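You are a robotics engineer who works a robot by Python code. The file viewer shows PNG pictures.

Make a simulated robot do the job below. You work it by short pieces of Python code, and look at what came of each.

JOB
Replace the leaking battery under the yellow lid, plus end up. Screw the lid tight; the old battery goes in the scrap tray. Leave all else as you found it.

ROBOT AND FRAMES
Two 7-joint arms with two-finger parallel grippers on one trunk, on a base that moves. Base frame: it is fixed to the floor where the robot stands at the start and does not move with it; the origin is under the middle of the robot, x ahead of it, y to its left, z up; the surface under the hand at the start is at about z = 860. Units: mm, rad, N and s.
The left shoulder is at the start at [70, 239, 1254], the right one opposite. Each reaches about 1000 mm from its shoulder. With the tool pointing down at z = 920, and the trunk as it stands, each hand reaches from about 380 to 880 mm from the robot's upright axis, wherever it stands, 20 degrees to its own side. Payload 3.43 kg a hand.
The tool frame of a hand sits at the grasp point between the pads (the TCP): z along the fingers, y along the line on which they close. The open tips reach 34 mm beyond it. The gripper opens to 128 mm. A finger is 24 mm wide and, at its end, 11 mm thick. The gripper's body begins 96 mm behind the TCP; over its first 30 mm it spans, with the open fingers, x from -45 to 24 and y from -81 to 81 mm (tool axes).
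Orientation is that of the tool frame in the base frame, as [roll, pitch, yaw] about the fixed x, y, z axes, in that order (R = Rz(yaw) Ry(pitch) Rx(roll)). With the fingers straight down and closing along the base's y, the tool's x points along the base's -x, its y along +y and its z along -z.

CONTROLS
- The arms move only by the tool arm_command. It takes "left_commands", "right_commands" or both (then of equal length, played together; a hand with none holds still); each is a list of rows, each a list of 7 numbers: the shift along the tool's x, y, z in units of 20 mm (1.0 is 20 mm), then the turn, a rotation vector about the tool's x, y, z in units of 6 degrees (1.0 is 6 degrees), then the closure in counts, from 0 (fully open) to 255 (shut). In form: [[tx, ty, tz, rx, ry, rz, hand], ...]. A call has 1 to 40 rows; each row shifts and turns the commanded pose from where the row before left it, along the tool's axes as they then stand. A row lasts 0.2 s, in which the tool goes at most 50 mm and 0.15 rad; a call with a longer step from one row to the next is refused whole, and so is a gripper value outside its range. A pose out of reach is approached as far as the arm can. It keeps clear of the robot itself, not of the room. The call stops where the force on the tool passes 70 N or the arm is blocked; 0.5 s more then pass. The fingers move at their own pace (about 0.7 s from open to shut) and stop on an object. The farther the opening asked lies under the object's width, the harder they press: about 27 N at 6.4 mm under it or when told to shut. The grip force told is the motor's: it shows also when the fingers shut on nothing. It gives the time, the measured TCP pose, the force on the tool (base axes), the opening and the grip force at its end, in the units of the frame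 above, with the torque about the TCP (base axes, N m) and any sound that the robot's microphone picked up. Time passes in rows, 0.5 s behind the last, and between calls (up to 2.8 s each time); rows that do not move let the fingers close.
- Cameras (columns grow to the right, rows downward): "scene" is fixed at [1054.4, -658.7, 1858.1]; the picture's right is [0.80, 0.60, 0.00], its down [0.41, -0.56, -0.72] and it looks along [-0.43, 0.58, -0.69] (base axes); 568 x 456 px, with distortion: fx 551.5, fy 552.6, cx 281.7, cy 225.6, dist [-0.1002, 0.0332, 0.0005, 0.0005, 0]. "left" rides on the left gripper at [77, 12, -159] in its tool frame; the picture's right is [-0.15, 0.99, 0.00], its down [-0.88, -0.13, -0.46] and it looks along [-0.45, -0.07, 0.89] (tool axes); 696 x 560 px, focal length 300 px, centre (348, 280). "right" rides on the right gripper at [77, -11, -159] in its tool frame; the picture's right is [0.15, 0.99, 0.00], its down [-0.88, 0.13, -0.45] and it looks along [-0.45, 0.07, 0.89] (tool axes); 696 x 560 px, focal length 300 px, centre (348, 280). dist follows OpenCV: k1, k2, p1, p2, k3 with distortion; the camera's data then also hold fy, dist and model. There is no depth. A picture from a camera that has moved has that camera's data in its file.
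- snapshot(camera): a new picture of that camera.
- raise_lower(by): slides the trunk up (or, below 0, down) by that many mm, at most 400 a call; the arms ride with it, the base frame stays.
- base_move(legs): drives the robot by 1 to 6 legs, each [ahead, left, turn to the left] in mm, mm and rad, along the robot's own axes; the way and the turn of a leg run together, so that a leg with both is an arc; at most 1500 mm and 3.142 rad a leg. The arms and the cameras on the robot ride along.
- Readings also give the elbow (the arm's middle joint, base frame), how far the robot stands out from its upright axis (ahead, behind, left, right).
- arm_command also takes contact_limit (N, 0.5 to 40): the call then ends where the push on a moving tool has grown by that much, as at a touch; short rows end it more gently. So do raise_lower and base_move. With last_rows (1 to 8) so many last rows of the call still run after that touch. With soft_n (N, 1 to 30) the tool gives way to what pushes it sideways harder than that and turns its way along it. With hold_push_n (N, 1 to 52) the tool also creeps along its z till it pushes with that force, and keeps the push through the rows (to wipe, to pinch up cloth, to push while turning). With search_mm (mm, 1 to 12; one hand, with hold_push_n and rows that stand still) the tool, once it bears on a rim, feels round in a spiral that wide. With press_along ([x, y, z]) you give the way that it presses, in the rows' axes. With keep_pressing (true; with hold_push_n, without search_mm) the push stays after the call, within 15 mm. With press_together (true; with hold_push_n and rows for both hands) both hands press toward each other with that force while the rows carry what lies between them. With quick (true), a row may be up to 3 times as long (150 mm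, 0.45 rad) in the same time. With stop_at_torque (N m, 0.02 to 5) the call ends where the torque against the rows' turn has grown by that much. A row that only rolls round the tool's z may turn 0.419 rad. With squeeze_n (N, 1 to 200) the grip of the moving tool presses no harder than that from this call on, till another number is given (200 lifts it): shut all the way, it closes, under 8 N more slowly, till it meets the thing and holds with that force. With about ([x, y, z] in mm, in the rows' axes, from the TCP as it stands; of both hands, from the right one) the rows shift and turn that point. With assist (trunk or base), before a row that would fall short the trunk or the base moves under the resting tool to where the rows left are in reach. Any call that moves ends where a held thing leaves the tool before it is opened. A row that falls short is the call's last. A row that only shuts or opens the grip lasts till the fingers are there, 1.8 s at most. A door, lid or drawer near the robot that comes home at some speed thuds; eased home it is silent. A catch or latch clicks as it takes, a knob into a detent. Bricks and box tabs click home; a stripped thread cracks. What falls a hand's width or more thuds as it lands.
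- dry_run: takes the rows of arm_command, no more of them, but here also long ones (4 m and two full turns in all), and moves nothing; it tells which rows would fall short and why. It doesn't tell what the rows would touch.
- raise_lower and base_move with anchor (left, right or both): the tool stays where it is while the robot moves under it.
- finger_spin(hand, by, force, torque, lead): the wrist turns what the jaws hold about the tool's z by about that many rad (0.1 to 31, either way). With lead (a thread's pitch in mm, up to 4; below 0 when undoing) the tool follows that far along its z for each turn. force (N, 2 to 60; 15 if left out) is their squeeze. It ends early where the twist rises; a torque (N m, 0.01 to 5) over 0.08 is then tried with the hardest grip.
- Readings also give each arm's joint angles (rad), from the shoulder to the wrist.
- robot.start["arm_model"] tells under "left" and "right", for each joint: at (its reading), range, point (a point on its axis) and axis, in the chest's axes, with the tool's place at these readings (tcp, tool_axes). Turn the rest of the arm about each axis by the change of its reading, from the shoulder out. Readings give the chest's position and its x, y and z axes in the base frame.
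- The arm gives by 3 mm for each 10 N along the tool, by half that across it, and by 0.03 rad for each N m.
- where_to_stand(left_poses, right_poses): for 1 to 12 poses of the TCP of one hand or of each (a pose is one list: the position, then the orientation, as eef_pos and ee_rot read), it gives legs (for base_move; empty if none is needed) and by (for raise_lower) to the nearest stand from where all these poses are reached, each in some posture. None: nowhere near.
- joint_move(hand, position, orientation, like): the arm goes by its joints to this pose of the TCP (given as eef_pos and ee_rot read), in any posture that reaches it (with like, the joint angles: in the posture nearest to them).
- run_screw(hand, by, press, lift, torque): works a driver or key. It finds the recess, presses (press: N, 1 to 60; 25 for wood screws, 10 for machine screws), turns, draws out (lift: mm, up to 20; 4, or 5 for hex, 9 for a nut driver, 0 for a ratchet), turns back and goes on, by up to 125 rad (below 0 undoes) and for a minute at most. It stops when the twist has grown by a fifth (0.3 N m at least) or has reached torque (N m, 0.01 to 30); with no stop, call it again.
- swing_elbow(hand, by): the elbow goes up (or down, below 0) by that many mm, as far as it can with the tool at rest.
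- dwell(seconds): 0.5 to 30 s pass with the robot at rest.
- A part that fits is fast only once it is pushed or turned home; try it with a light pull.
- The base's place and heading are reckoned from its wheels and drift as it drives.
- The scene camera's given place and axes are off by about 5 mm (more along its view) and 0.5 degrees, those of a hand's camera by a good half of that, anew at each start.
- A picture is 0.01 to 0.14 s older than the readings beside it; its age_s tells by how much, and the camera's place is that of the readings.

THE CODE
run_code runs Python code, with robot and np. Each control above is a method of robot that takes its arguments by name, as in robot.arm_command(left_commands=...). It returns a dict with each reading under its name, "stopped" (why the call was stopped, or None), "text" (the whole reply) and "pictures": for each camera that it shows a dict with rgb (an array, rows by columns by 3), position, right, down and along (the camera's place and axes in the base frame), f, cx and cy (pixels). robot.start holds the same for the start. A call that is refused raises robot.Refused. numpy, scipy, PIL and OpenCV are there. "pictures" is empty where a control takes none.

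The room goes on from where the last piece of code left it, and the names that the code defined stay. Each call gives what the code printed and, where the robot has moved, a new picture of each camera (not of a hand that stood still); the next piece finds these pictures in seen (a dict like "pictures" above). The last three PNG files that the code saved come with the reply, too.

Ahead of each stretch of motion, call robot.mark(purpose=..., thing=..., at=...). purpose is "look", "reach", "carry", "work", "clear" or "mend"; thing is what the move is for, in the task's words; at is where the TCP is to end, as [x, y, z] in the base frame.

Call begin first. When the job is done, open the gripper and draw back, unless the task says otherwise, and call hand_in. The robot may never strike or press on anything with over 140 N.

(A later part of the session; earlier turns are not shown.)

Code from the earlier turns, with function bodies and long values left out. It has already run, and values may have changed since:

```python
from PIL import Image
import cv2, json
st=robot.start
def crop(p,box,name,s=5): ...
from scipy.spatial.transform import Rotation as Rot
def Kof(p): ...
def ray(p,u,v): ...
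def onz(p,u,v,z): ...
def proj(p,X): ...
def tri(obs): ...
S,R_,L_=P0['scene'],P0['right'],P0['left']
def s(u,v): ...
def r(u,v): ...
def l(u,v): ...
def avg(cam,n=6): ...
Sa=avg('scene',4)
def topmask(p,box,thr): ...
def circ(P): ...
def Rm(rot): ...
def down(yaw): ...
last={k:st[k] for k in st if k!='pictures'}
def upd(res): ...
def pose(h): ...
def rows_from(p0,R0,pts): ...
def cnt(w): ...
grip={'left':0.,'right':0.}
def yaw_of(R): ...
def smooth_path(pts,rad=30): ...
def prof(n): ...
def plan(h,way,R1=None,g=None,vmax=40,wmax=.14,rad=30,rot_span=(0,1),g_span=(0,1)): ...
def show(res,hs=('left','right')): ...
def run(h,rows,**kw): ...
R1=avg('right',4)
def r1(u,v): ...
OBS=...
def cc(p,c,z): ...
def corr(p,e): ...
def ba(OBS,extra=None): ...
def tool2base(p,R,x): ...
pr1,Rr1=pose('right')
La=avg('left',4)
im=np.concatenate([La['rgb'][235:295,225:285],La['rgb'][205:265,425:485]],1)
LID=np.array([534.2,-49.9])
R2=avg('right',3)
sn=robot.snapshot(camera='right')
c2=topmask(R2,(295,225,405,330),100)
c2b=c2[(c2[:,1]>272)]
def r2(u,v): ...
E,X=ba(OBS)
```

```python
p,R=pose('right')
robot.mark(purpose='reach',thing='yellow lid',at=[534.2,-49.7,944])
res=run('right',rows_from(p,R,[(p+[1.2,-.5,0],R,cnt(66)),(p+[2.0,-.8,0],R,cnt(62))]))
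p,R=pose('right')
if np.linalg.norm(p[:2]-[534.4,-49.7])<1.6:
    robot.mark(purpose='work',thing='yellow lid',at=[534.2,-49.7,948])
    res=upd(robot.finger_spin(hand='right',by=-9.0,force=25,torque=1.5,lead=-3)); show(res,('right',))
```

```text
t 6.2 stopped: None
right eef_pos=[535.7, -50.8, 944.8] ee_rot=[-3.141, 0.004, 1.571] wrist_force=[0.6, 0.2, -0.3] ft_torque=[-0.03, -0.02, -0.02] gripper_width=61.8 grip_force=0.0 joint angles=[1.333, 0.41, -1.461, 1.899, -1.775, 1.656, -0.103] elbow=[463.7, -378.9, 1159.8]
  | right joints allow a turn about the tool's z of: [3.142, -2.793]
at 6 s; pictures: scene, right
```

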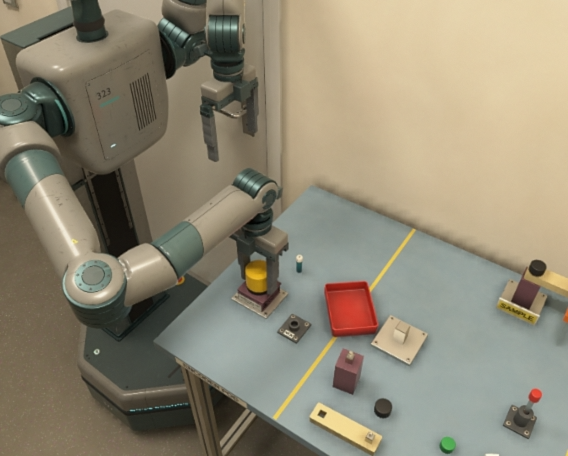

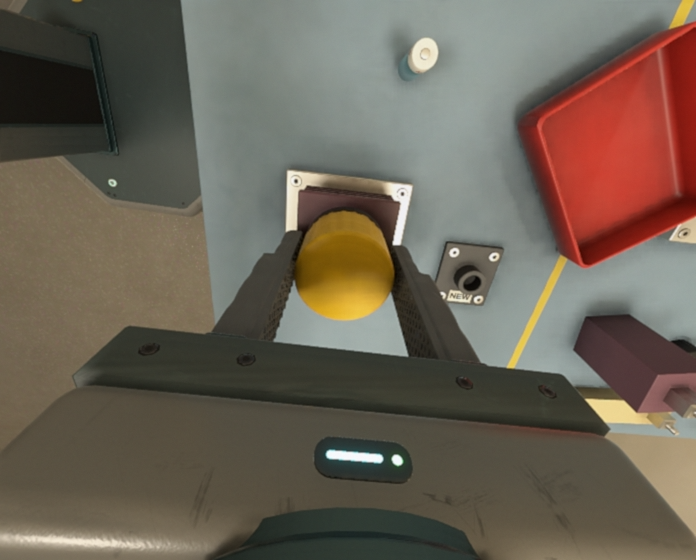

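```python
robot.mark(purpose='work',thing='yellow lid',at=[535.3,-50.5,949])
res=upd(robot.finger_spin(hand='right',by=-12.0,force=25,torque=1.5,lead=-3)); show(res,('right',))
```

```text
t 40.1 stopped: None
right eef_pos=[532.6, -47.3, 950.1] ee_rot=[3.141, 0.002, 0.993] wrist_force=[0.0, 0.2, 0.3] ft_torque=[-0.01, -0.01, -0.01] gripper_width=73.4 grip_force=0.1 joint angles=[1.274, 0.398, -1.37, 1.906, -1.806, 1.735, 0.468] elbow=[461.8, -375.7, 1141.3]
  | fingers rolled: -12.008
  | strokes: 6
at 40 s; pictures: scene, right
```

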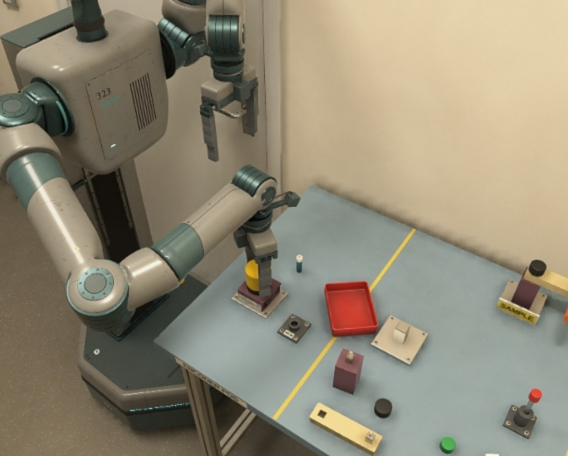

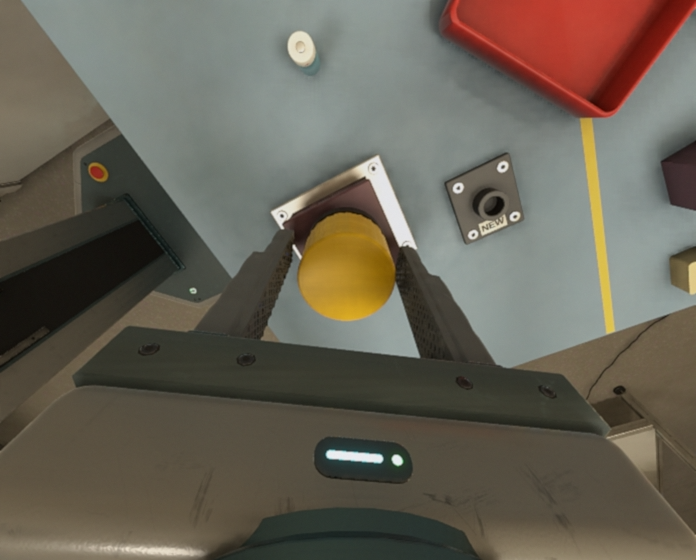

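```python
R3=avg('right',3); S3=avg('scene',4); L3=avg('left',4)
c3=topmask(R3,(295,225,405,330),100); c3b=c3[(c3[:,1]>272)]
for z in (945,950,955): print(z,circ(np.array([onz(corr(R3,E['right']),*q,z) for q in c3b[::4]])))
print(L3['position'],La['position'],L3['along'],La['along'])
im=np.concatenate([La['rgb'][270:370,230:320],L3['rgb'][270:370,230:320]],1); crop(im,(0,0,180,100),'a.png',7)
im=np.concatenate([Sa['rgb'][245:325,225:295],S3['rgb'][245:325,225:295]],1); crop(im,(0,0,140,80),'b.png',9)
crop(R3,(240,140,460,340),'c.png',5)
print(res['text'])
```

```text
945 (array([531.64, -53.36]), np.float64(28.97), np.float64(0.15))
950 (array([532.71, -51.03]), np.float64(28.08), np.float64(0.15))
955 (array([533.79, -48.7 ]), np.float64(27.19), np.float64(0.14))
[ 267.8  121.7 1308.4] [ 268.   121.6 1308.4] [ 0.4495 -0.0666 -0.8908] [ 0.4494 -0.0666 -0.8909]
time: 40.1
left_eef_pos: [344.2, 110.0, 1150.2]
left_ee_rot: [3.141, -0.002, -3.141]
left_wrist_force: [-0.3, -0.1, -0.3]
left_mean force: [-0.06, -0.32, -0.17]
left_ft_torque: [-0.01, 0.02, 0.02]
left_gripper_width: 127.9
left_grip_force: 0.1
left_joint angles: [2.861, 0.113, -2.543, 2.463, 2.655, -0.559, 0.983]
left_elbow: [211.7, 268.8, 1656.8]
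right_eef_pos: [532.6, -47.3, 950.1]
right_ee_rot: [3.141, 0.002, 0.993]
right_wrist_force: [0.0, 0.2, 0.3]
right_mean force: [0.15, 0.08, -0.7]
right_ft_torque: [-0.01, -0.01, -0.01]
right_gripper_width: 73.4
right_grip_force: 0.1
right_joint angles: [1.274, 0.398, -1.37, 1.906, -1.806, 1.735, 0.468]
right_elbow: [461.8, -375.7, 1141.3]
trunk travel left (down, up): [-734.0, 206.0]
robot x, y, heading: [-0.7, 2.0, 0.003]
stands out: [601.0, 299.0, 352.0, 445.0]
chest position: [3.7, -0.7, 1253.8]
chest axes: [[1.0, 0.0001, -0.0034], [-0.0001, 1.0, 0.0002], [0.0034, -0.0002, 1.0]]
fingers rolled: -12.008
strokes: 6
at 40 s; pictures: a.png, b.png, c.png
```

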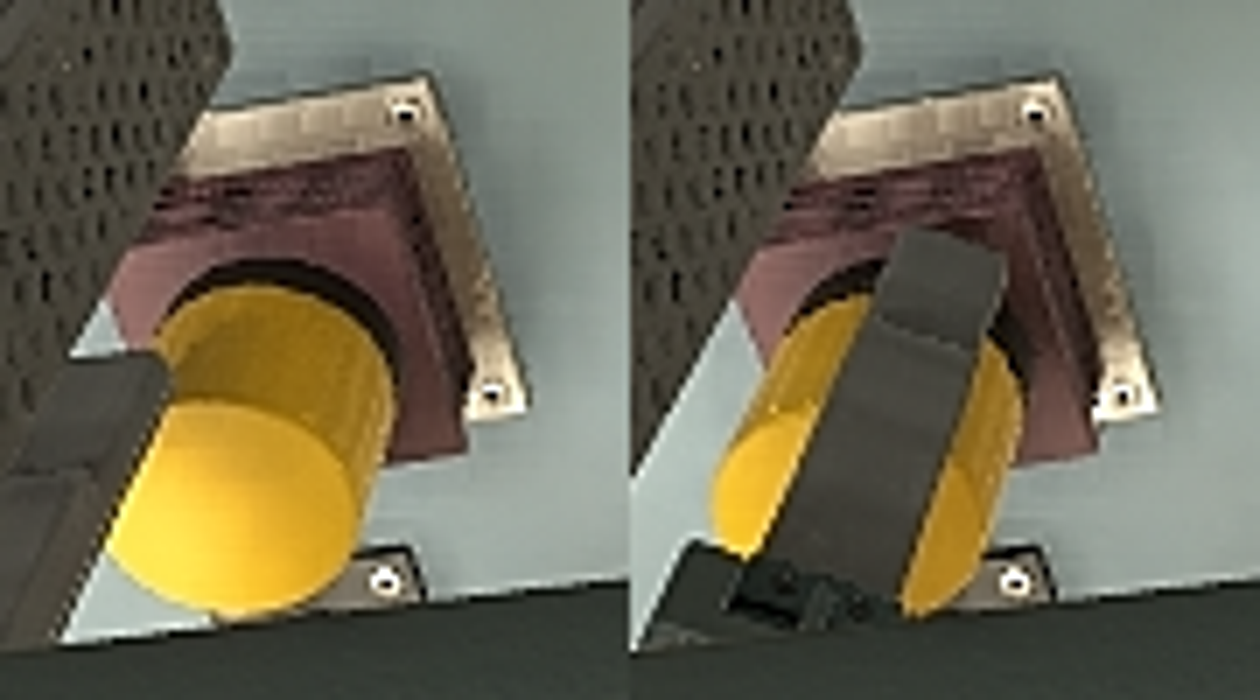

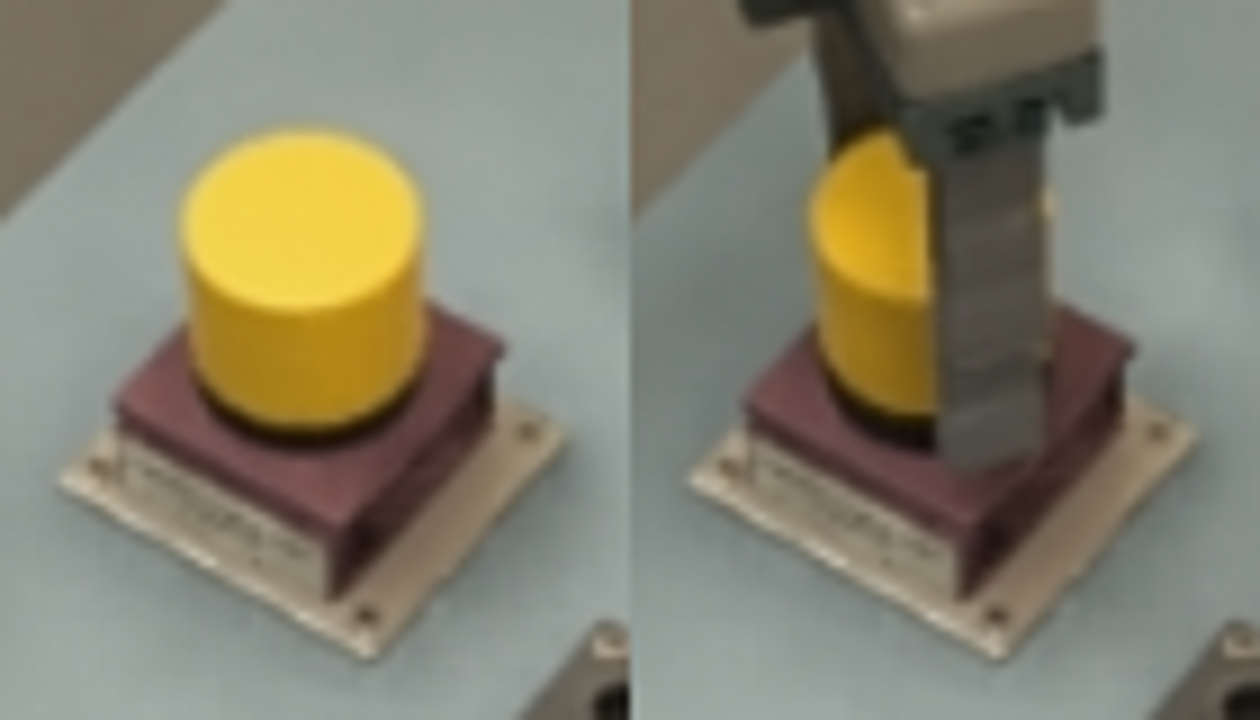

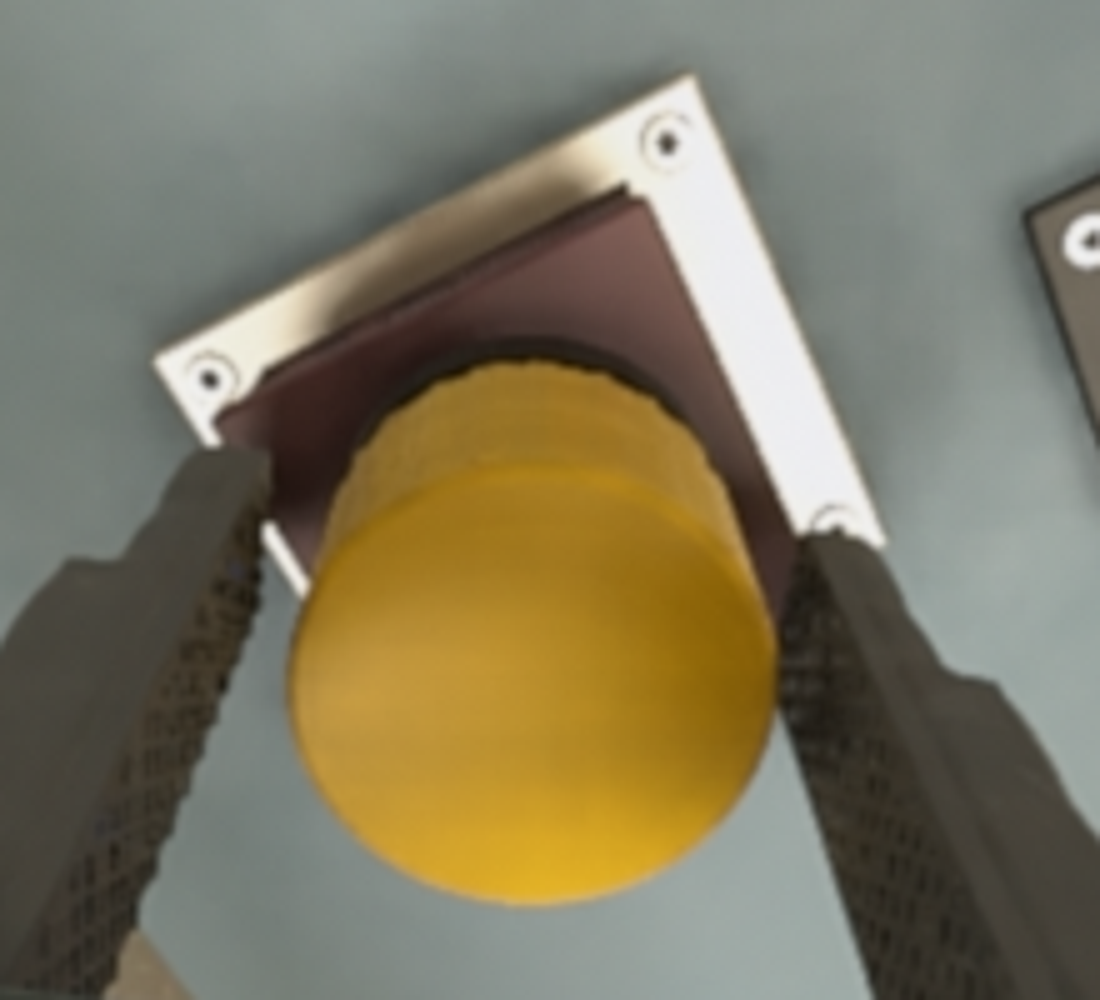

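```python
robot.mark(purpose='work',thing='yellow lid',at=[534.4,-49.7,958])
res=run('right',[[0,0,0,0,0,0,255],[0,0,0,0,0,0,255],[0,0,0,0,0,0,255]],squeeze_n=200)
print(res.get('right_mean force'))
res=run('right',[[0,0,-.1,0,0,0,255]]*4,contact_limit=8)
```

```text
t 41.1 stopped: None
right eef_pos=[534.1, -48.8, 949.5] ee_rot=[3.141, 0.003, 0.993] wrist_force=[2.7, 0.9, 0.3] ft_torque=[-0.01, -0.06, 0.02] gripper_width=56.5 grip_force=26.5 joint angles=[1.274, 0.398, -1.37, 1.904, -1.806, 1.735, 0.466] elbow=[461.8, -375.7, 1141.3]
  | right joints allow a turn about the tool's z of: [2.618, -3.491]
[0.03, 0.29, 0.02]
t 42.4 stopped: stopped in row 4 (right hand): the force on the tool changed by as much as was asked; the commanded pose now lies on the row's line, as far along as the tool got
right eef_pos=[534.1, -48.8, 949.5] ee_rot=[3.141, 0.003, 0.993] wrist_force=[1.4, -0.3, 0.0] ft_torque=[0.0, -0.04, -0.01] gripper_width=56.5 grip_force=26.7 joint angles=[1.274, 0.398, -1.37, 1.904, -1.806, 1.735, 0.466] elbow=[461.8, -375.7, 1141.3]
  | right joints allow a turn about the tool's z of: [2.618, -3.491]
  | stopped in row 4 (right hand): the force on the tool changed by as much as was asked; the commanded pose now lies on the row's line, as far along as the tool got
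at 42 s; pictures: scene, right
```

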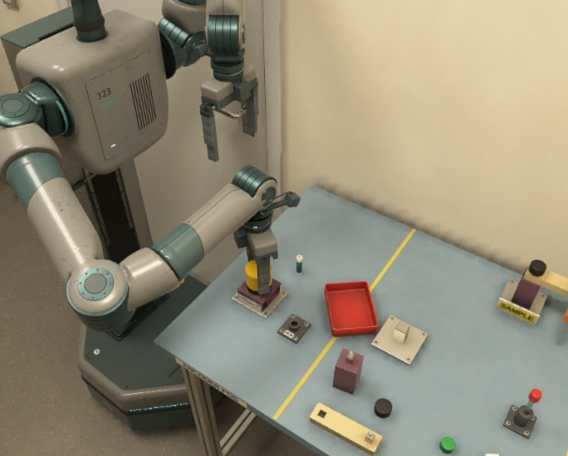

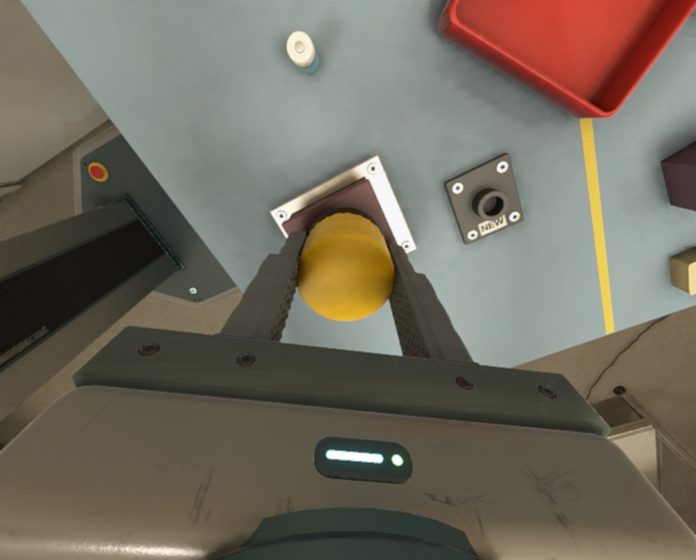

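```python
robot.mark(purpose='work',thing='yellow lid',at=[534.1,-48.8,954])
res=upd(robot.finger_spin(hand='right',by=-10.0,force=25,torque=1.5,lead=-2)); show(res,('right',))
```

```text
t 54.9 stopped: it has come off its thread and is still held
right eef_pos=[533.4, -49.2, 958.1] ee_rot=[3.137, 0.0, -2.149] wrist_force=[-0.8, 0.1, -0.9] ft_torque=[0.01, 0.0, -0.02] gripper_width=56.5 grip_force=26.8 joint angles=[1.431, 0.415, -1.555, 1.909, -1.705, 1.573, -2.644] elbow=[472.1, -385.0, 1200.1]
  | fingers rolled: -6.283
  | strokes: 3
  | stopped: it has come off its thread and is still held
at 55 s; pictures: scene, right
```

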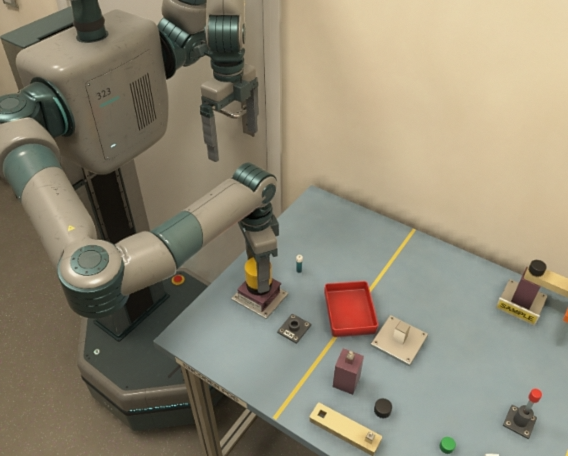

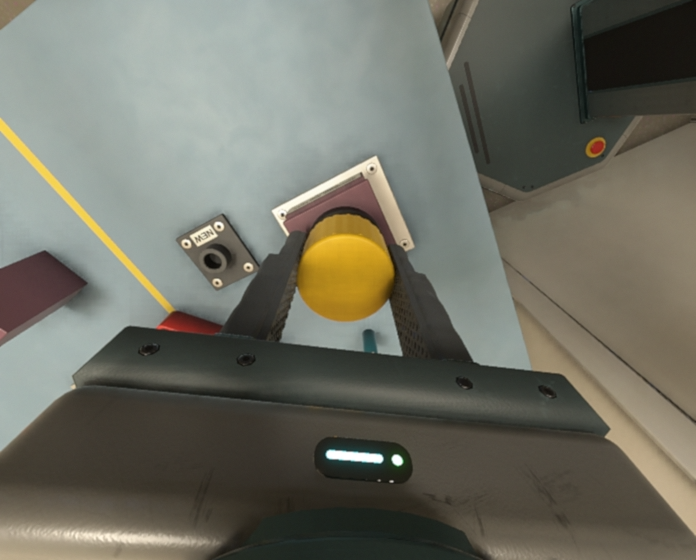

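```python
R4=avg('right',3); crop(R4,(260,150,420,260),'a.png',7)
cmd={'left':pose('left'),'right':pose('right')}
OFF=pose('right')
def plan(h,way,R1=None,g=None,vmax=40,wmax=.14,rad=30,rot_span=(0,1),g_span=(0,1)):
    p0,R0=cmd[h]; R1=R0 if R1 is None else R1; g0=grip[h]; g=g0 if g is None else g
    out,sl=smooth_path([p0]+list(way),rad); rv=Rot.from_matrix(R0.T@R1).as_rotvec()
    f=lambda u,sp:np.clip((u-sp[0])/(sp[1]-sp[0]),0,1)
    for n in range(1,41):
        u=prof(n)
        if np.diff(np.r_[0,u]).max()*sl[-1]<=vmax and np.diff(np.r_[0,f(u,rot_span)]).max()*np.linalg.norm(rv)<=wmax: break
    pts=[(np.array([np.interp(x*sl[-1],sl,out[:,k]) for k in range(3)]),R0@Rot.from_rotvec(rv*f(x,rot_span)).as_matrix(),g0+(g-g0)*f(x,g_span)) for x in u]
    return rows_from(p0,R0,pts)
def adv(h,rows):
    p,R=cmd[h]
    for r_ in rows:
        p=p+R@np.array(r_[:3])*20; R=R@Rot.from_rotvec(np.array(r_[3:6])*np.radians(6)).as_matrix()
    cmd[h]=(p,R); grip[h]=rows[-1][6]
def run(h,rows,**kw):
    res=upd(robot.arm_command(**{h+'_commands':rows},**kw)); adv(h,rows)
    if res['stopped']: cmd[h]=pose(h)
    show(res,(h,)); print('  cmd',cmd[h][0].round(1)); return res
p,R=cmd['right']
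robot.mark(purpose='carry',thing='yellow lid',at=[526,-262,1030])
res=run('right',plan('right',[[p[0],p[1],1035],[526,-262,1030]],down(0.1),255,vmax=28,rad=25,rot_span=(.25,1)))
```

```text
t 58.6 stopped: None
right eef_pos=[526.6, -261.6, 1027.3] ee_rot=[-3.141, 0.002, -3.039] wrist_force=[-0.2, 0.2, 0.3] ft_torque=[0.01, -0.01, -0.01] gripper_width=56.5 grip_force=26.4 joint angles=[1.506, 0.902, -1.452, 2.07, -1.576, 1.649, -2.08] elbow=[361.0, -556.9, 1241.0]
  | right joints allow a turn about the tool's z of: [5.061, -0.873]
  cmd [ 526. -262. 1030.]
at 59 s; pictures: scene, right, a.png
```

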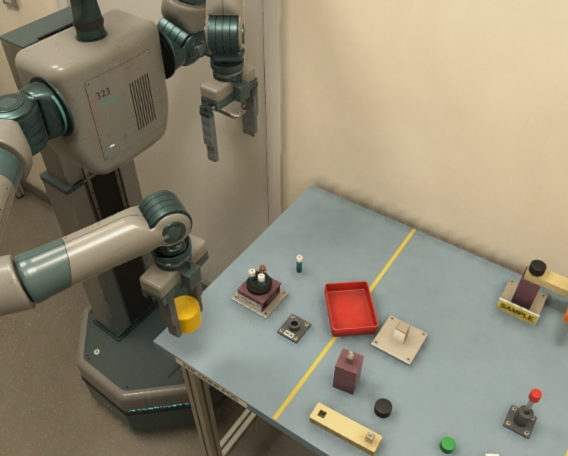

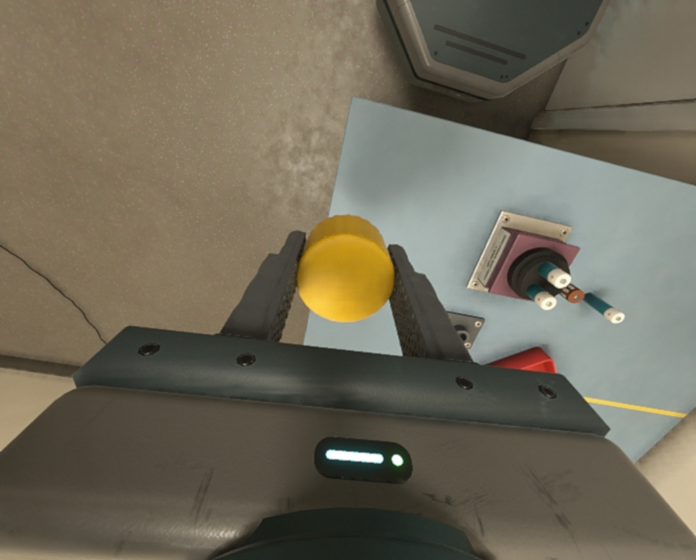

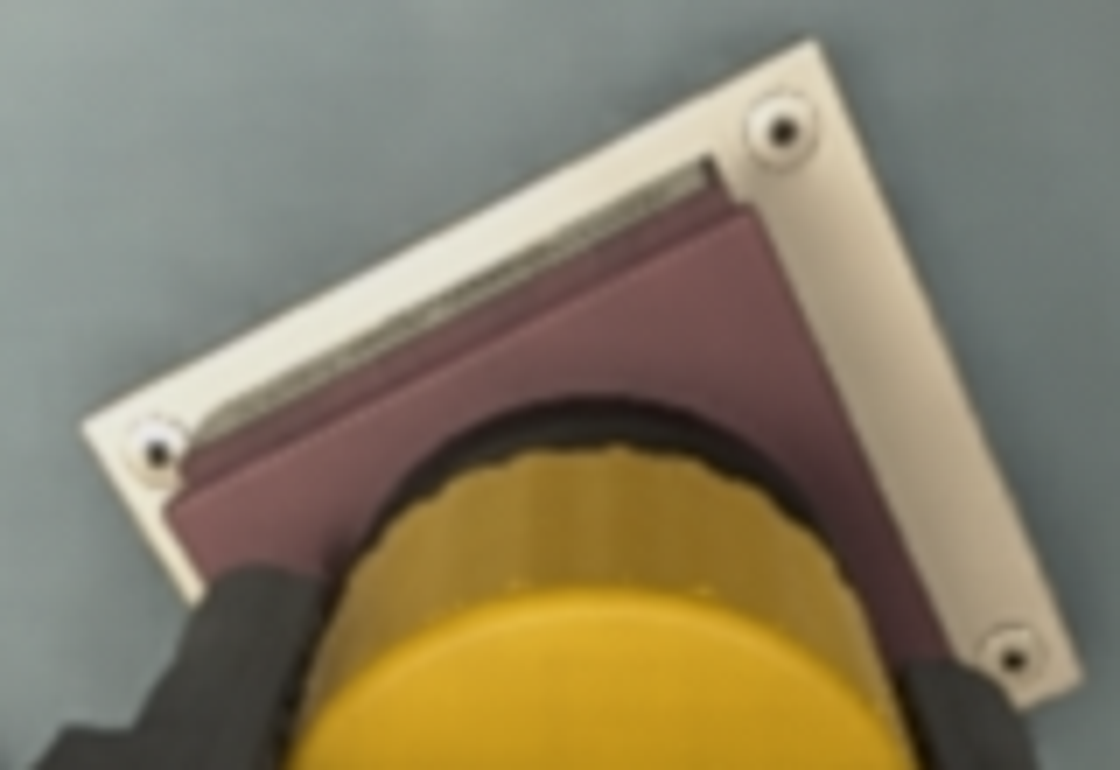

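```python
R5=avg('right',5); S5=avg('scene',5); L5=avg('left',5)
crop(R5,(460,200,640,340),'a.png',7)
crop(L5,(230,270,360,370),'b.png',9)
crop(S5,(225,245,315,325),'c.png',12)
```

```text
at 59 s; pictures: a.png, b.png, c.png
```

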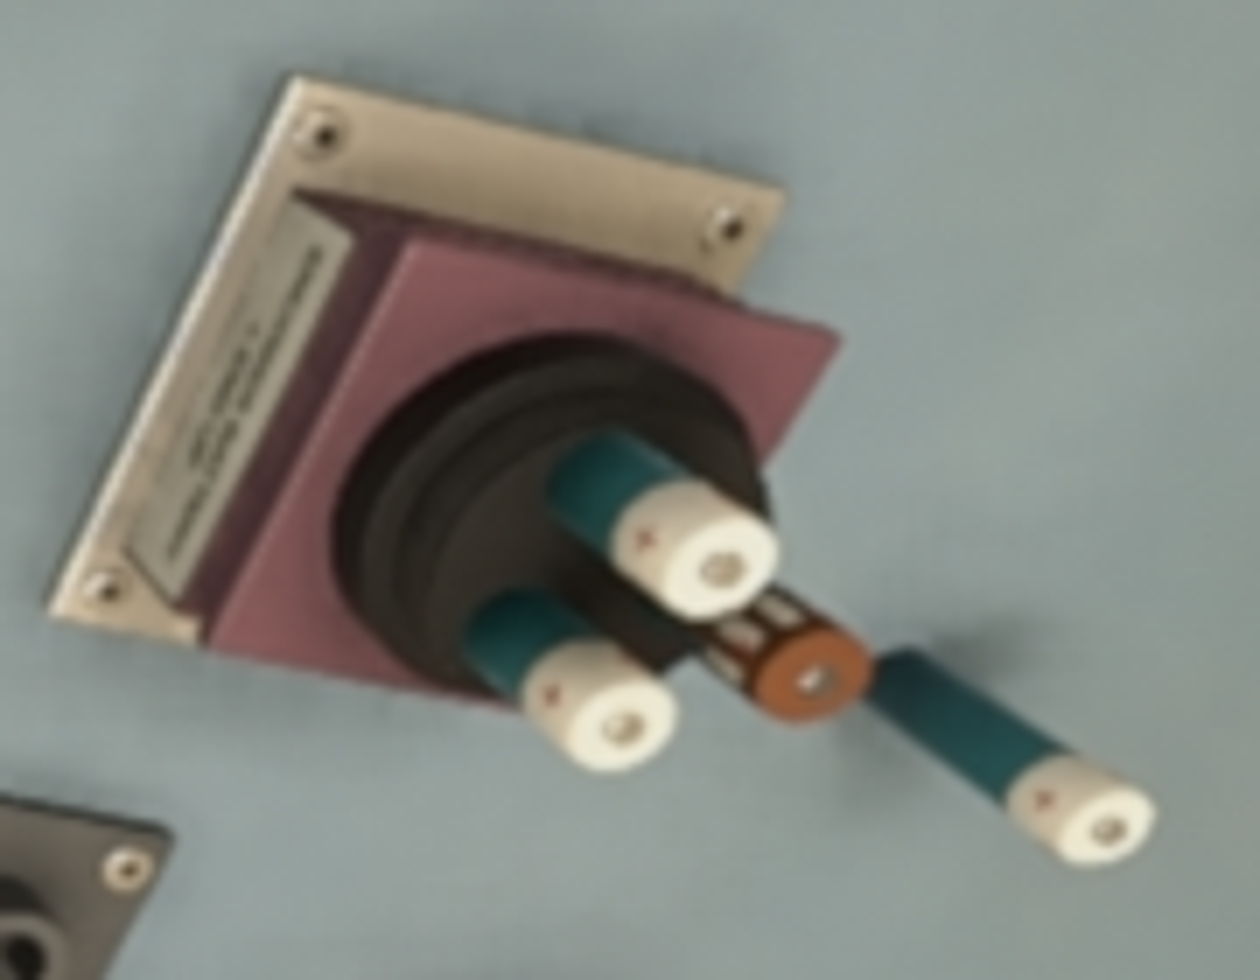

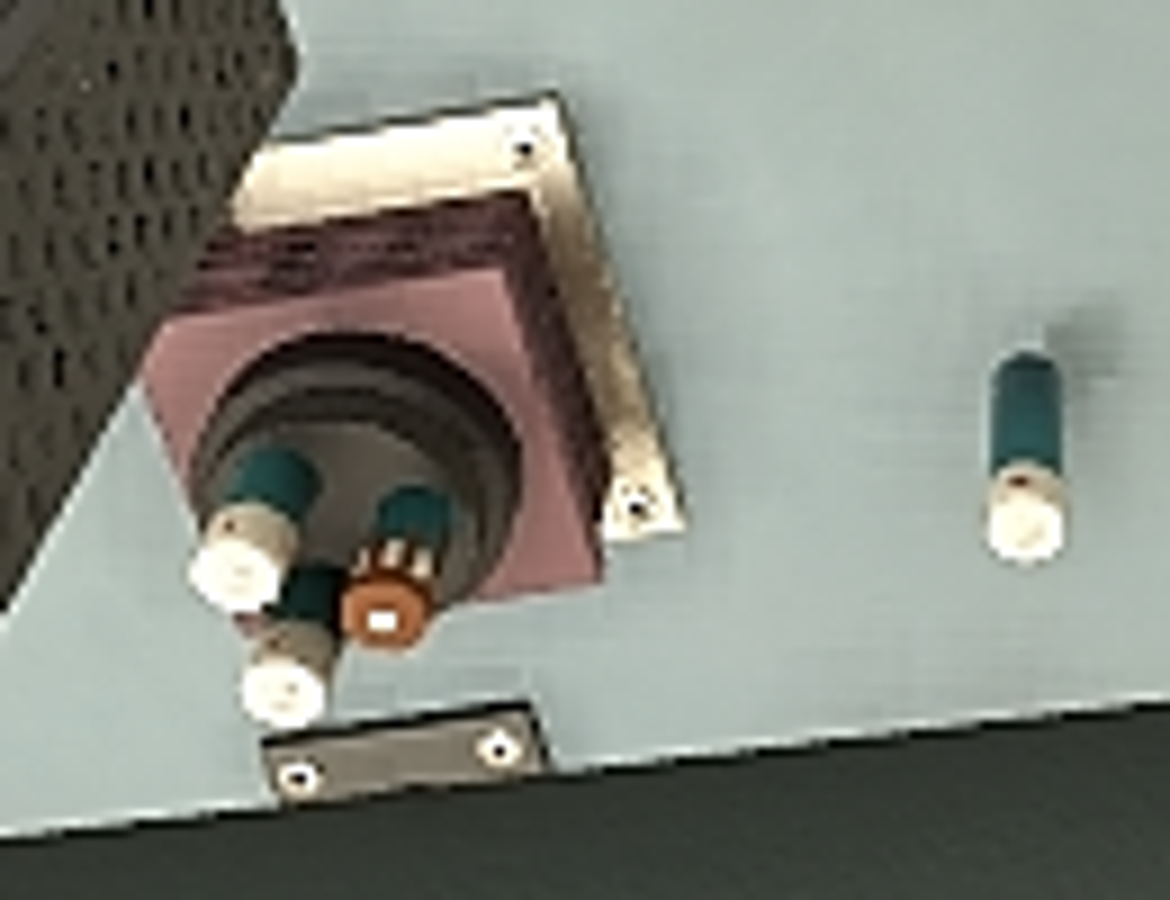

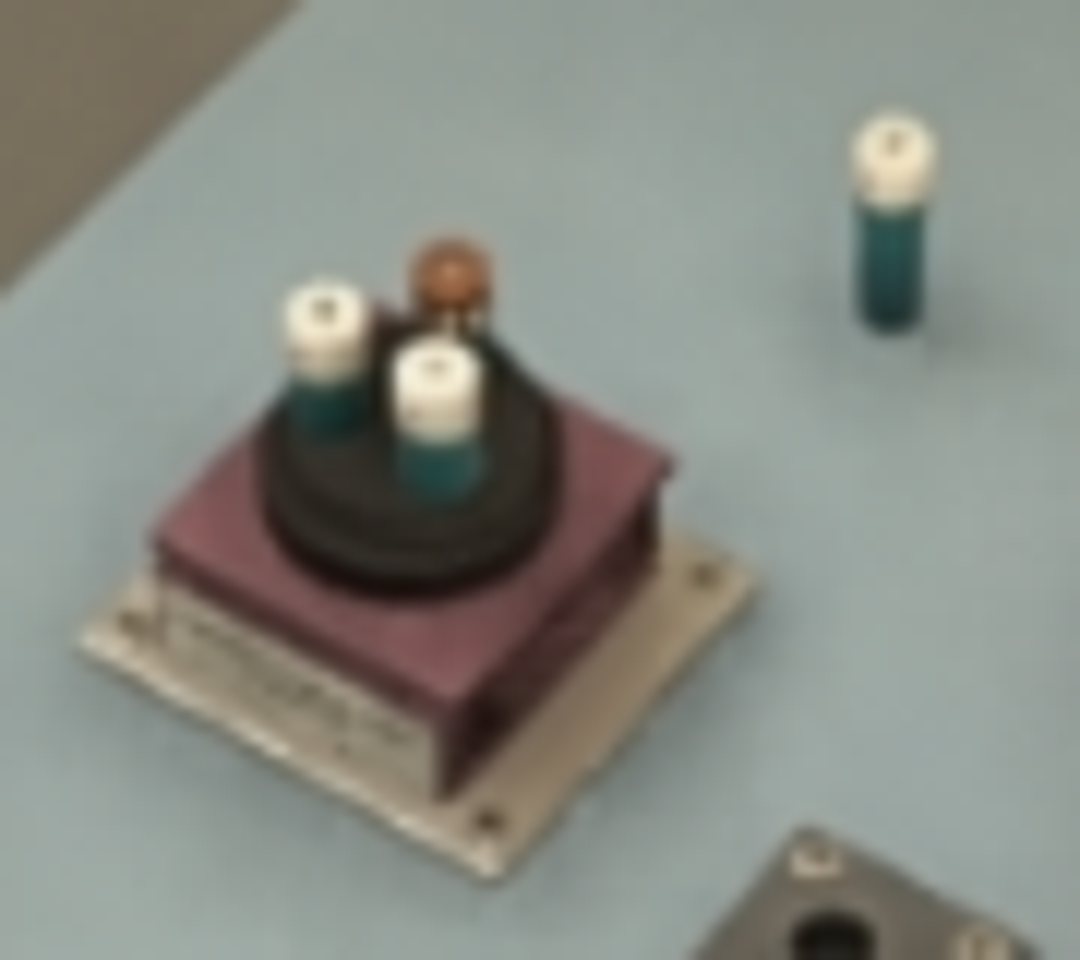

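```python
def mk(c,p,x0,y0,sc): return lambda u,v:(c,p,x0+u/sc-.5,y0+v/sc-.5)
r5=mk('right',R5,460,200,7); l5=mk('left',L5,230,270,9); s5=mk('scene',S5,225,245,12); r4=mk('right',R4,260,150,7); r3=mk('right',R3,240,140,5)
OBS['A']+=[r5(729,228),l5(524,148),r3(210,379),r4(1014,659)]
OBS['B']+=[l5(636,508),r3(668,143)]
OBS['C']+=[r5(106,589),r4(157,453)]
OBS['D']+=[r5(324,134),r4(782,131)]
OBS['bat']+=[r5(1107,828),l5(1025,529)]
OBS['n1']+=[r5(128,869),l5(499,750)]
OBS['old']=[r5(816,678),l5(383,615),s5(451,272)]
OBS['g1']=[r5(722,568),l5(236,575),s5(324,311)]
OBS['g2']=[r5(622,725),l5(284,693),s5(436,369)]
E,X=ba(OBS)
print(np.mean([X[k] for k in('old','g1','g2')],0))
for a,b in (('old','g1'),('old','g2'),('g1','g2')): print(np.linalg.norm(X[a]-X[b]))
R5c=corr(R5,E['right']);L5c=corr(L5,E['left'])
def overlay(p,box,sc,circles,name):
    x0,y0,x1,y1=box
    im=cv2.resize(p['rgb'][y0:y1,x0:x1],None,fx=sc,fy=sc,interpolation=cv2.INTER_CUBIC)
    im=(255*(im/255.)**.7).astype(np.uint8)
    t=np.linspace(0,2*np.pi,48)
    for (x,y,z,r_) in circles:
        uv=(proj(p,np.c_[x+r_*np.cos(t),y+r_*np.sin(t),z+0*t])-[x0,y0]+.5)*sc-.5
        for q in uv: cv2.circle(im,tuple(int(round(a)) for a in q),1,(255,0,255),-1)
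    Image.fromarray(im).save(name)
C=[(*X[k][:2],z,7.2) for k in('old','g1','g2') for z in (X[k][2]-.5,910)]+[(*X['bat'][:2],z,7.2) for z in (X['bat'][2]-.5,X['bat'][2]-50)]+[(534.2,-49.4,910,24),(534.2,-49.4,890,29)]
overlay(R5c,(490,230,640,340),8,C,'a.png'); overlay(L5c,(230,270,360,370),9,C,'b.png')
```

```text
chi2 45.2424882277861 dof 72
scene [-1.1  0.9 -2.7] [-0.0038 -0.0007  0.0101]
right [ 0.4 -1.5 -1. ] [0.0029 0.0073 0.0067]
left [ 1.  -0.4  0.6] [-0.001   0.0038  0.0021]
A [490.6 -13.2 859.6] [0.2 0.2 2. ] [0.7, 0.3, 0.1, 0.4, 0.1, 0.1, 0.3]
B [574.7 -10.8 859.4] [0.3 0.3 2.1] [0.2, 0.3, 0.1, 0.5, 0.1, 0.4]
C [576.8 -83.2 859.6] [0.4 0.4 2.1] [0.2, 0.3, 0.4, 0.3]
D [492.6 -85.2 859.6] [0.2 0.2 1.9] [0.2, 0.4, 0.3, 0.1, 0.5, 0.2]
bat [561.4  71.  901.7] [0.4 0.4 2. ] [0.2, 0.6, 0.1, 0.2, 0.6, 0.3]
n1 [631.2 -53.1 859.7] [0.3 0.3 2. ] [0.2, 0.4, 0.4, 0.3, 0.3, 0.2]
n2 [667.8 -52.5 859.5] [0.6 0.5 2.3] [0.2, 0.1]
n3 [669.1 -97.1 858.3] [0.5 0.4 2.1] [0.2, 0.0, 0.2]
lid [533.9 -48.9 948. ] [0.2 0.3 1.8] [0.4, 0.6, 0.3, 0.4, 0.1]
old [533.5 -33.3 942.1] [0.4 0.5 1.9] [0.2, 0.1, 0.6]
g1 [521.5 -55.4 942.4] [0.4 0.5 1.8] [0.1, 0.1, 0.3]
g2 [546.7 -54.6 942. ] [0.4 0.5 1.8] [0.1, 0.3, 0.1]
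[533.86043755 -47.77841309 942.16156136]
25.164183928632923
25.08510400721886
25.23962095388127
at 59 s; pictures: a.png, b.png
```

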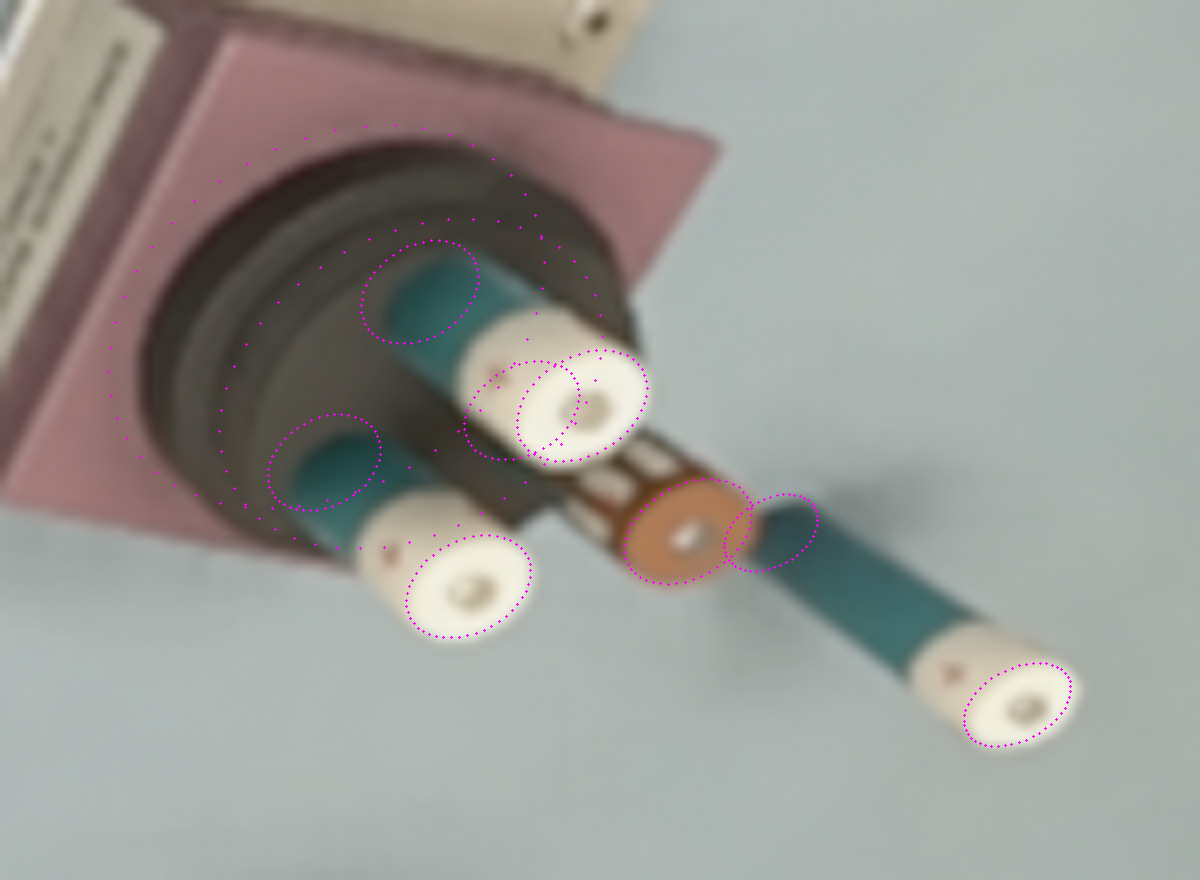

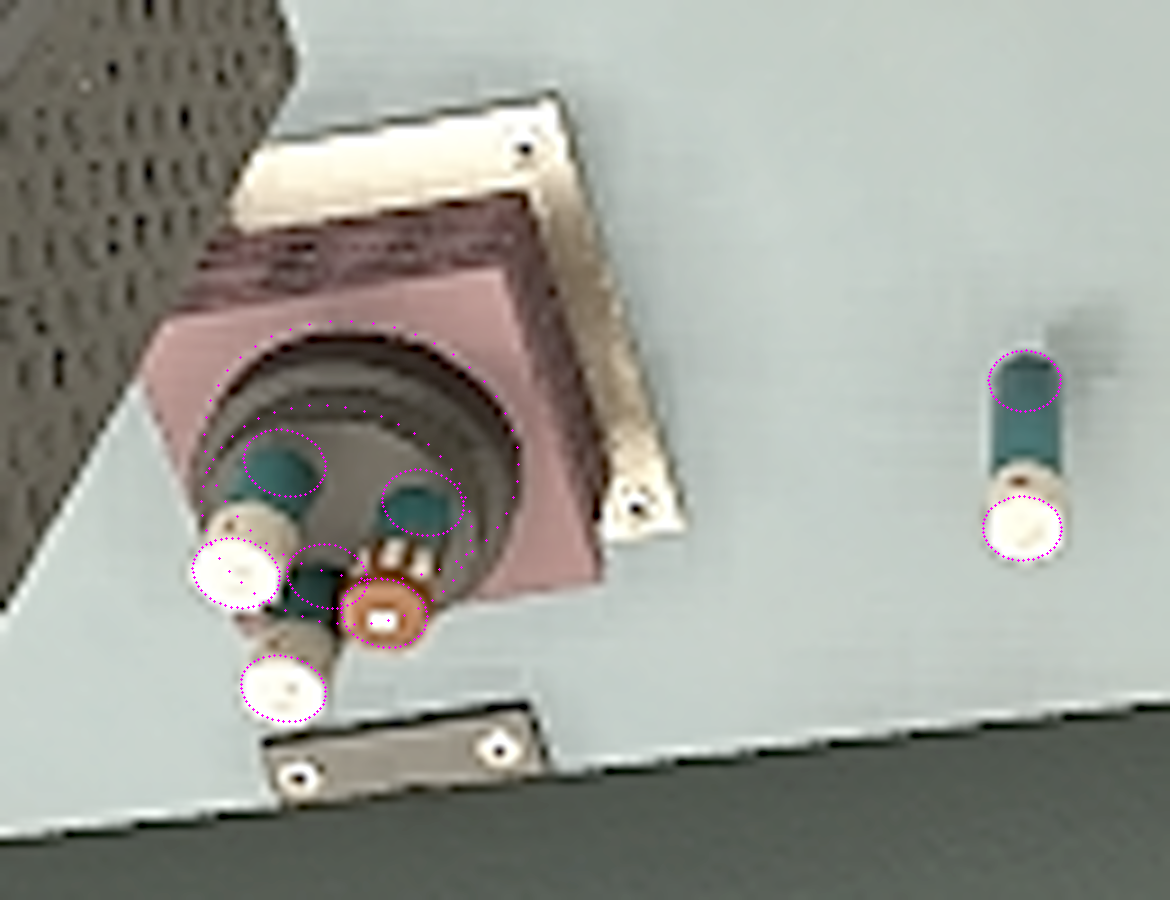

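```python
Sc=corr(S5,E['scene'])
for uv in [(408,10),(409,60),(410,102),(410,125)]: print('floor/wall',onz(L5c,*uv,0).round())
print('table far corner',onz(L5c,517,199,852).round(),onz(L5c,514,255,852).round(),onz(Sc,315,185,852).round(),onz(Sc,520,272,852).round())
print(onz(corr(R_,E['right']),527,95,0).round())
cmd['left']=pose('left')
YL=-np.pi/2+.03
rows=plan('left',[[533.5,-30,1040],[533.5,-30.5,995]],down(YL),cnt(30))
d=robot.dry_run(left_commands=rows); print(d)
crop(L5,(0,0,696,560),'a.png',2)
```

```text
floor/wall [-49. 378.   0.]
floor/wall [ 89. 374.   0.]
floor/wall [219. 370.   0.]
floor/wall [296. 366.   0.]
table far corner [401. 360. 852.] [493. 365. 852.] [416. 360. 852.] [1005.  381.  852.]
[252. 354.   0.]
{'stopped': None, 'text': 'every row is in reach', 'every row is in reach': '', 'pictures': {}}
at 59 s; pictures: scene, a.png
```

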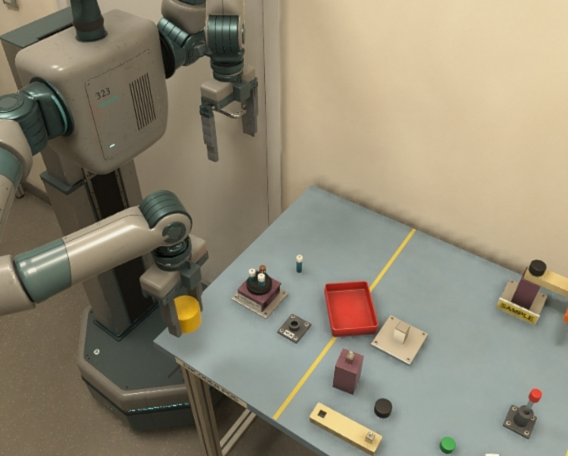

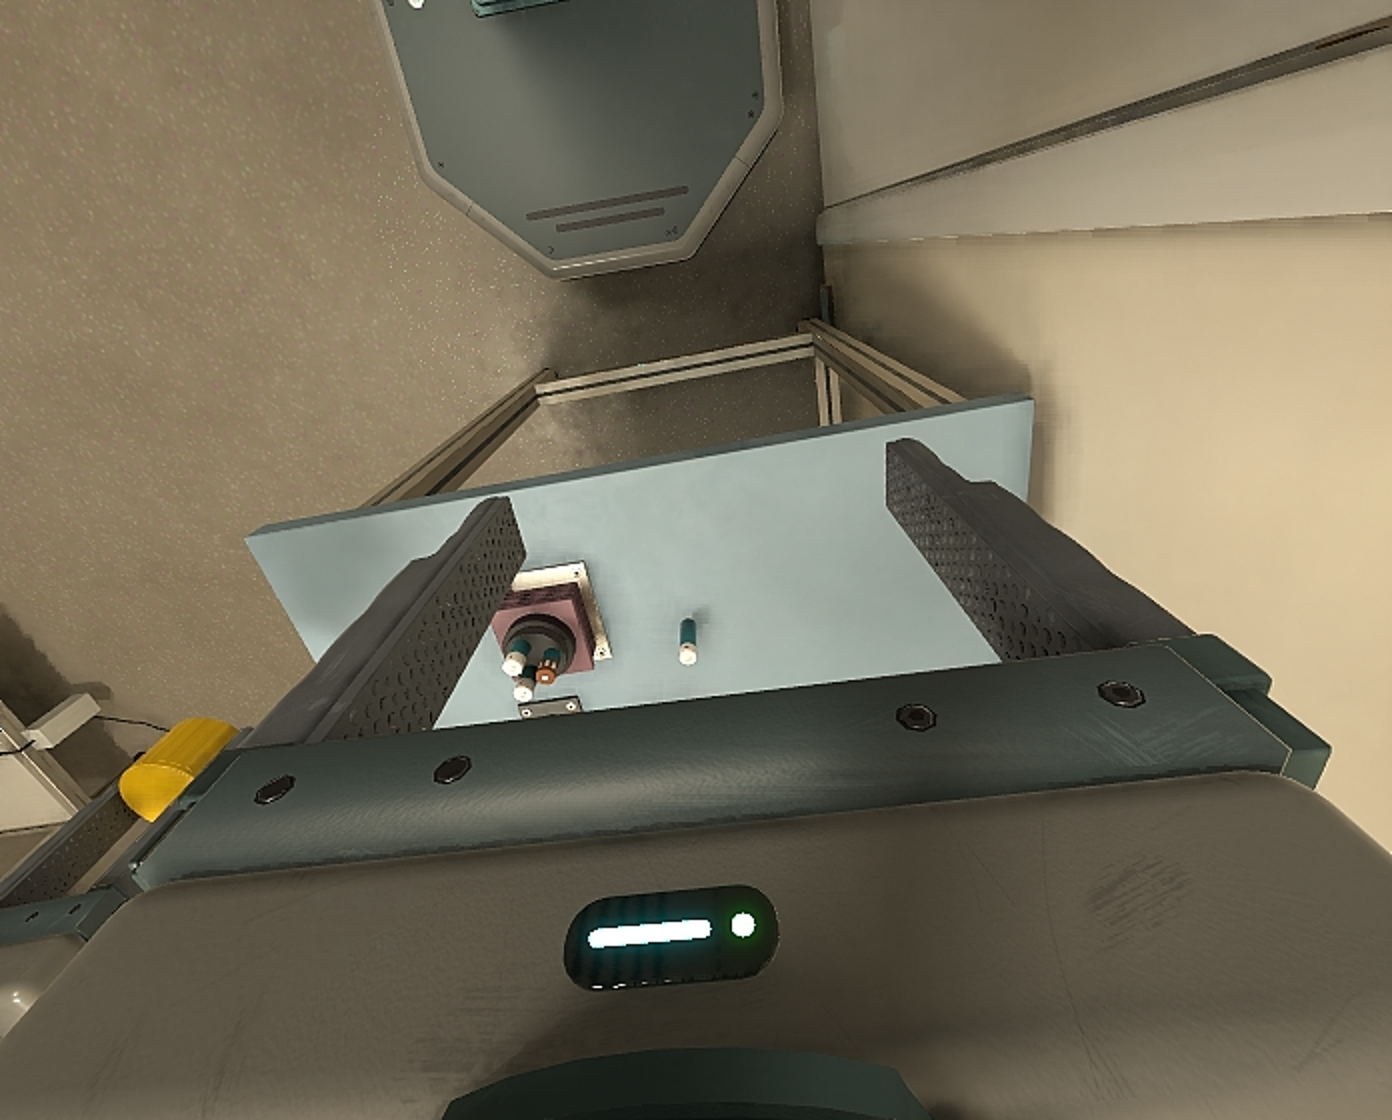

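```python
AM=st['arm_model']
def fk(h,q):
    m=AM[h];Rt=np.eye(3);tt=np.zeros(3);pts=[];ax=[]
    for i in range(7):
        P=np.array(m['point'][i]);a=np.array(m['axis'][i]);a=a/np.linalg.norm(a)
        pts.append(Rt@P+tt);ax.append(Rt@a)
        Ri=Rot.from_rotvec(a*(q[i]-m['at'][i])).as_matrix()
        tt=tt+Rt@(P-Ri@P);Rt=Rt@Ri
    Cp=np.array(last['chest position']);Ca=np.array(last['chest axes']).T
    return Ca@(Rt@np.array(m['tcp'])+tt)+Cp,Ca@Rt@np.array(m['tool_axes']).T,np.array(pts)@Ca.T+Cp,np.array(ax)@Ca.T
def jac(h,q):
    p,R,P,A=fk(h,q); return p,R,P,np.r_[np.cross(A,p-P).T/1000,A.T]
def ik(h,q,pt,Rt,it=20):
    q=np.array(q,float);rg=np.array(AM[h]['range'])
    for _ in range(it):
        p,R,P,J=jac(h,q);e=np.r_[(pt-p)/1000,Rot.from_matrix(Rt@R.T).as_rotvec()]
        q=np.clip(q+J.T@np.linalg.solve(J@J.T+1e-5*np.eye(6),e),rg[:,0],rg[:,1])
    return q
def sim(h,q,targets,n=12,verbose=True):
    for pt,Rt in targets:
        p0,R0,_,_=fk(h,q);rv=Rot.from_matrix(R0.T@Rt).as_rotvec();my=-1e9
        for u in np.linspace(0,1,n+1)[1:]:
            q=ik(h,q,p0+(np.array(pt)-p0)*u,R0@Rot.from_rotvec(rv*u).as_matrix(),8);P=fk(h,q)[2];my=max(my,P[3,1])
        if verbose: print(np.round(pt),q.round(2),'elbow',P[3].round(),'max y',round(my))
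    return q
print(fk('right',last['right_joint angles'])[0],last['right_eef_pos'])
q=sim('right',st['right_joint angles'],[([535.5,-52,1003],down(-np.pi/2)),([533,-50,943],down(-np.pi/2))])
q=sim('right',[1.431, 0.415, -1.555, 1.909, -1.705, 1.573, -2.644],[([533,-49,1035],down(.99)),([526,-262,1030],down(.1))])
print('left')
T=[([533.5,-30.5,995],down(YL)),([533.5,-30.5,956],down(YL)),([533.5,-30.5,1020],down(YL)),([724,40,1000],down(YL)),([724,40,915],down(YL)),([724,40,970],down(YL)),([561,74,970],down(YL)),([561,74,915],down(YL)),([561,74,1010],down(YL)),([533.5,-30.5,1000],down(YL))]
q=sim('left',last['left_joint angles'],T)
```

```text
[ 524.53523668 -260.75499112 1030.65235619] [526.6, -261.6, 1027.3]
[ 536.  -52. 1003.] [ 1.28  0.38 -1.23  1.91 -1.76  1.87 -0.12] elbow [ 466. -370. 1146.] max y -370
[533 -50 943] [ 1.19  0.39 -1.29  1.89 -1.87  1.8  -0.15] elbow [ 454. -372. 1113.] max y -370
[ 533  -49 1035] [ 1.54  0.41 -1.48  1.91 -1.58  1.65 -2.63] elbow [ 477. -381. 1244.] max y -381
[ 526 -262 1030] [ 1.51  0.9  -1.46  2.06 -1.57  1.64 -2.08] elbow [ 361. -556. 1242.] max y -398
left
[534. -30. 995.] [ 2.1  -0.01 -2.34  1.78  2.11 -0.8  -0.19] elbow [ 451.  211. 1453.] max y 260
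[534. -30. 956.] [ 2.05 -0.04 -2.39  1.77  2.06 -0.74 -0.16] elbow [ 461.  198. 1430.] max y 210
[ 534.  -30. 1020.] [ 2.14  0.01 -2.31  1.79  2.14 -0.84 -0.21] elbow [ 444.  218. 1467.] max y 218
[ 724   40 1000] [ 1.88  0.07 -2.3   1.13  2.2  -1.13 -0.74] elbow [ 487.  245. 1363.] max y 249
[724  40 915] [ 1.75  0.05 -2.34  1.08  2.16 -1.03 -0.74] elbow [ 497.  235. 1309.] max y 244
[724  40 970] [ 1.83  0.06 -2.31  1.12  2.19 -1.09 -0.74] elbow [ 491.  242. 1345.] max y 242
[561  74 970] [ 2.08  0.18 -2.45  1.84  2.01 -0.76 -0.3 ] elbow [ 455.  294. 1440.] max y 294
[561  74 915] [ 1.99  0.14 -2.5   1.82  1.93 -0.68 -0.25] elbow [ 472.  278. 1405.] max y 293
[ 561   74 1010] [ 2.14  0.21 -2.41  1.85  2.07 -0.83 -0.34] elbow [ 442.  305. 1462.] max y 305
[ 534.  -30. 1000.] [ 2.11 -0.   -2.33  1.79  2.11 -0.81 -0.19] elbow [ 450.  213. 1455.] max y 298
at 59 s; pictures: none, as the robot has not moved
```

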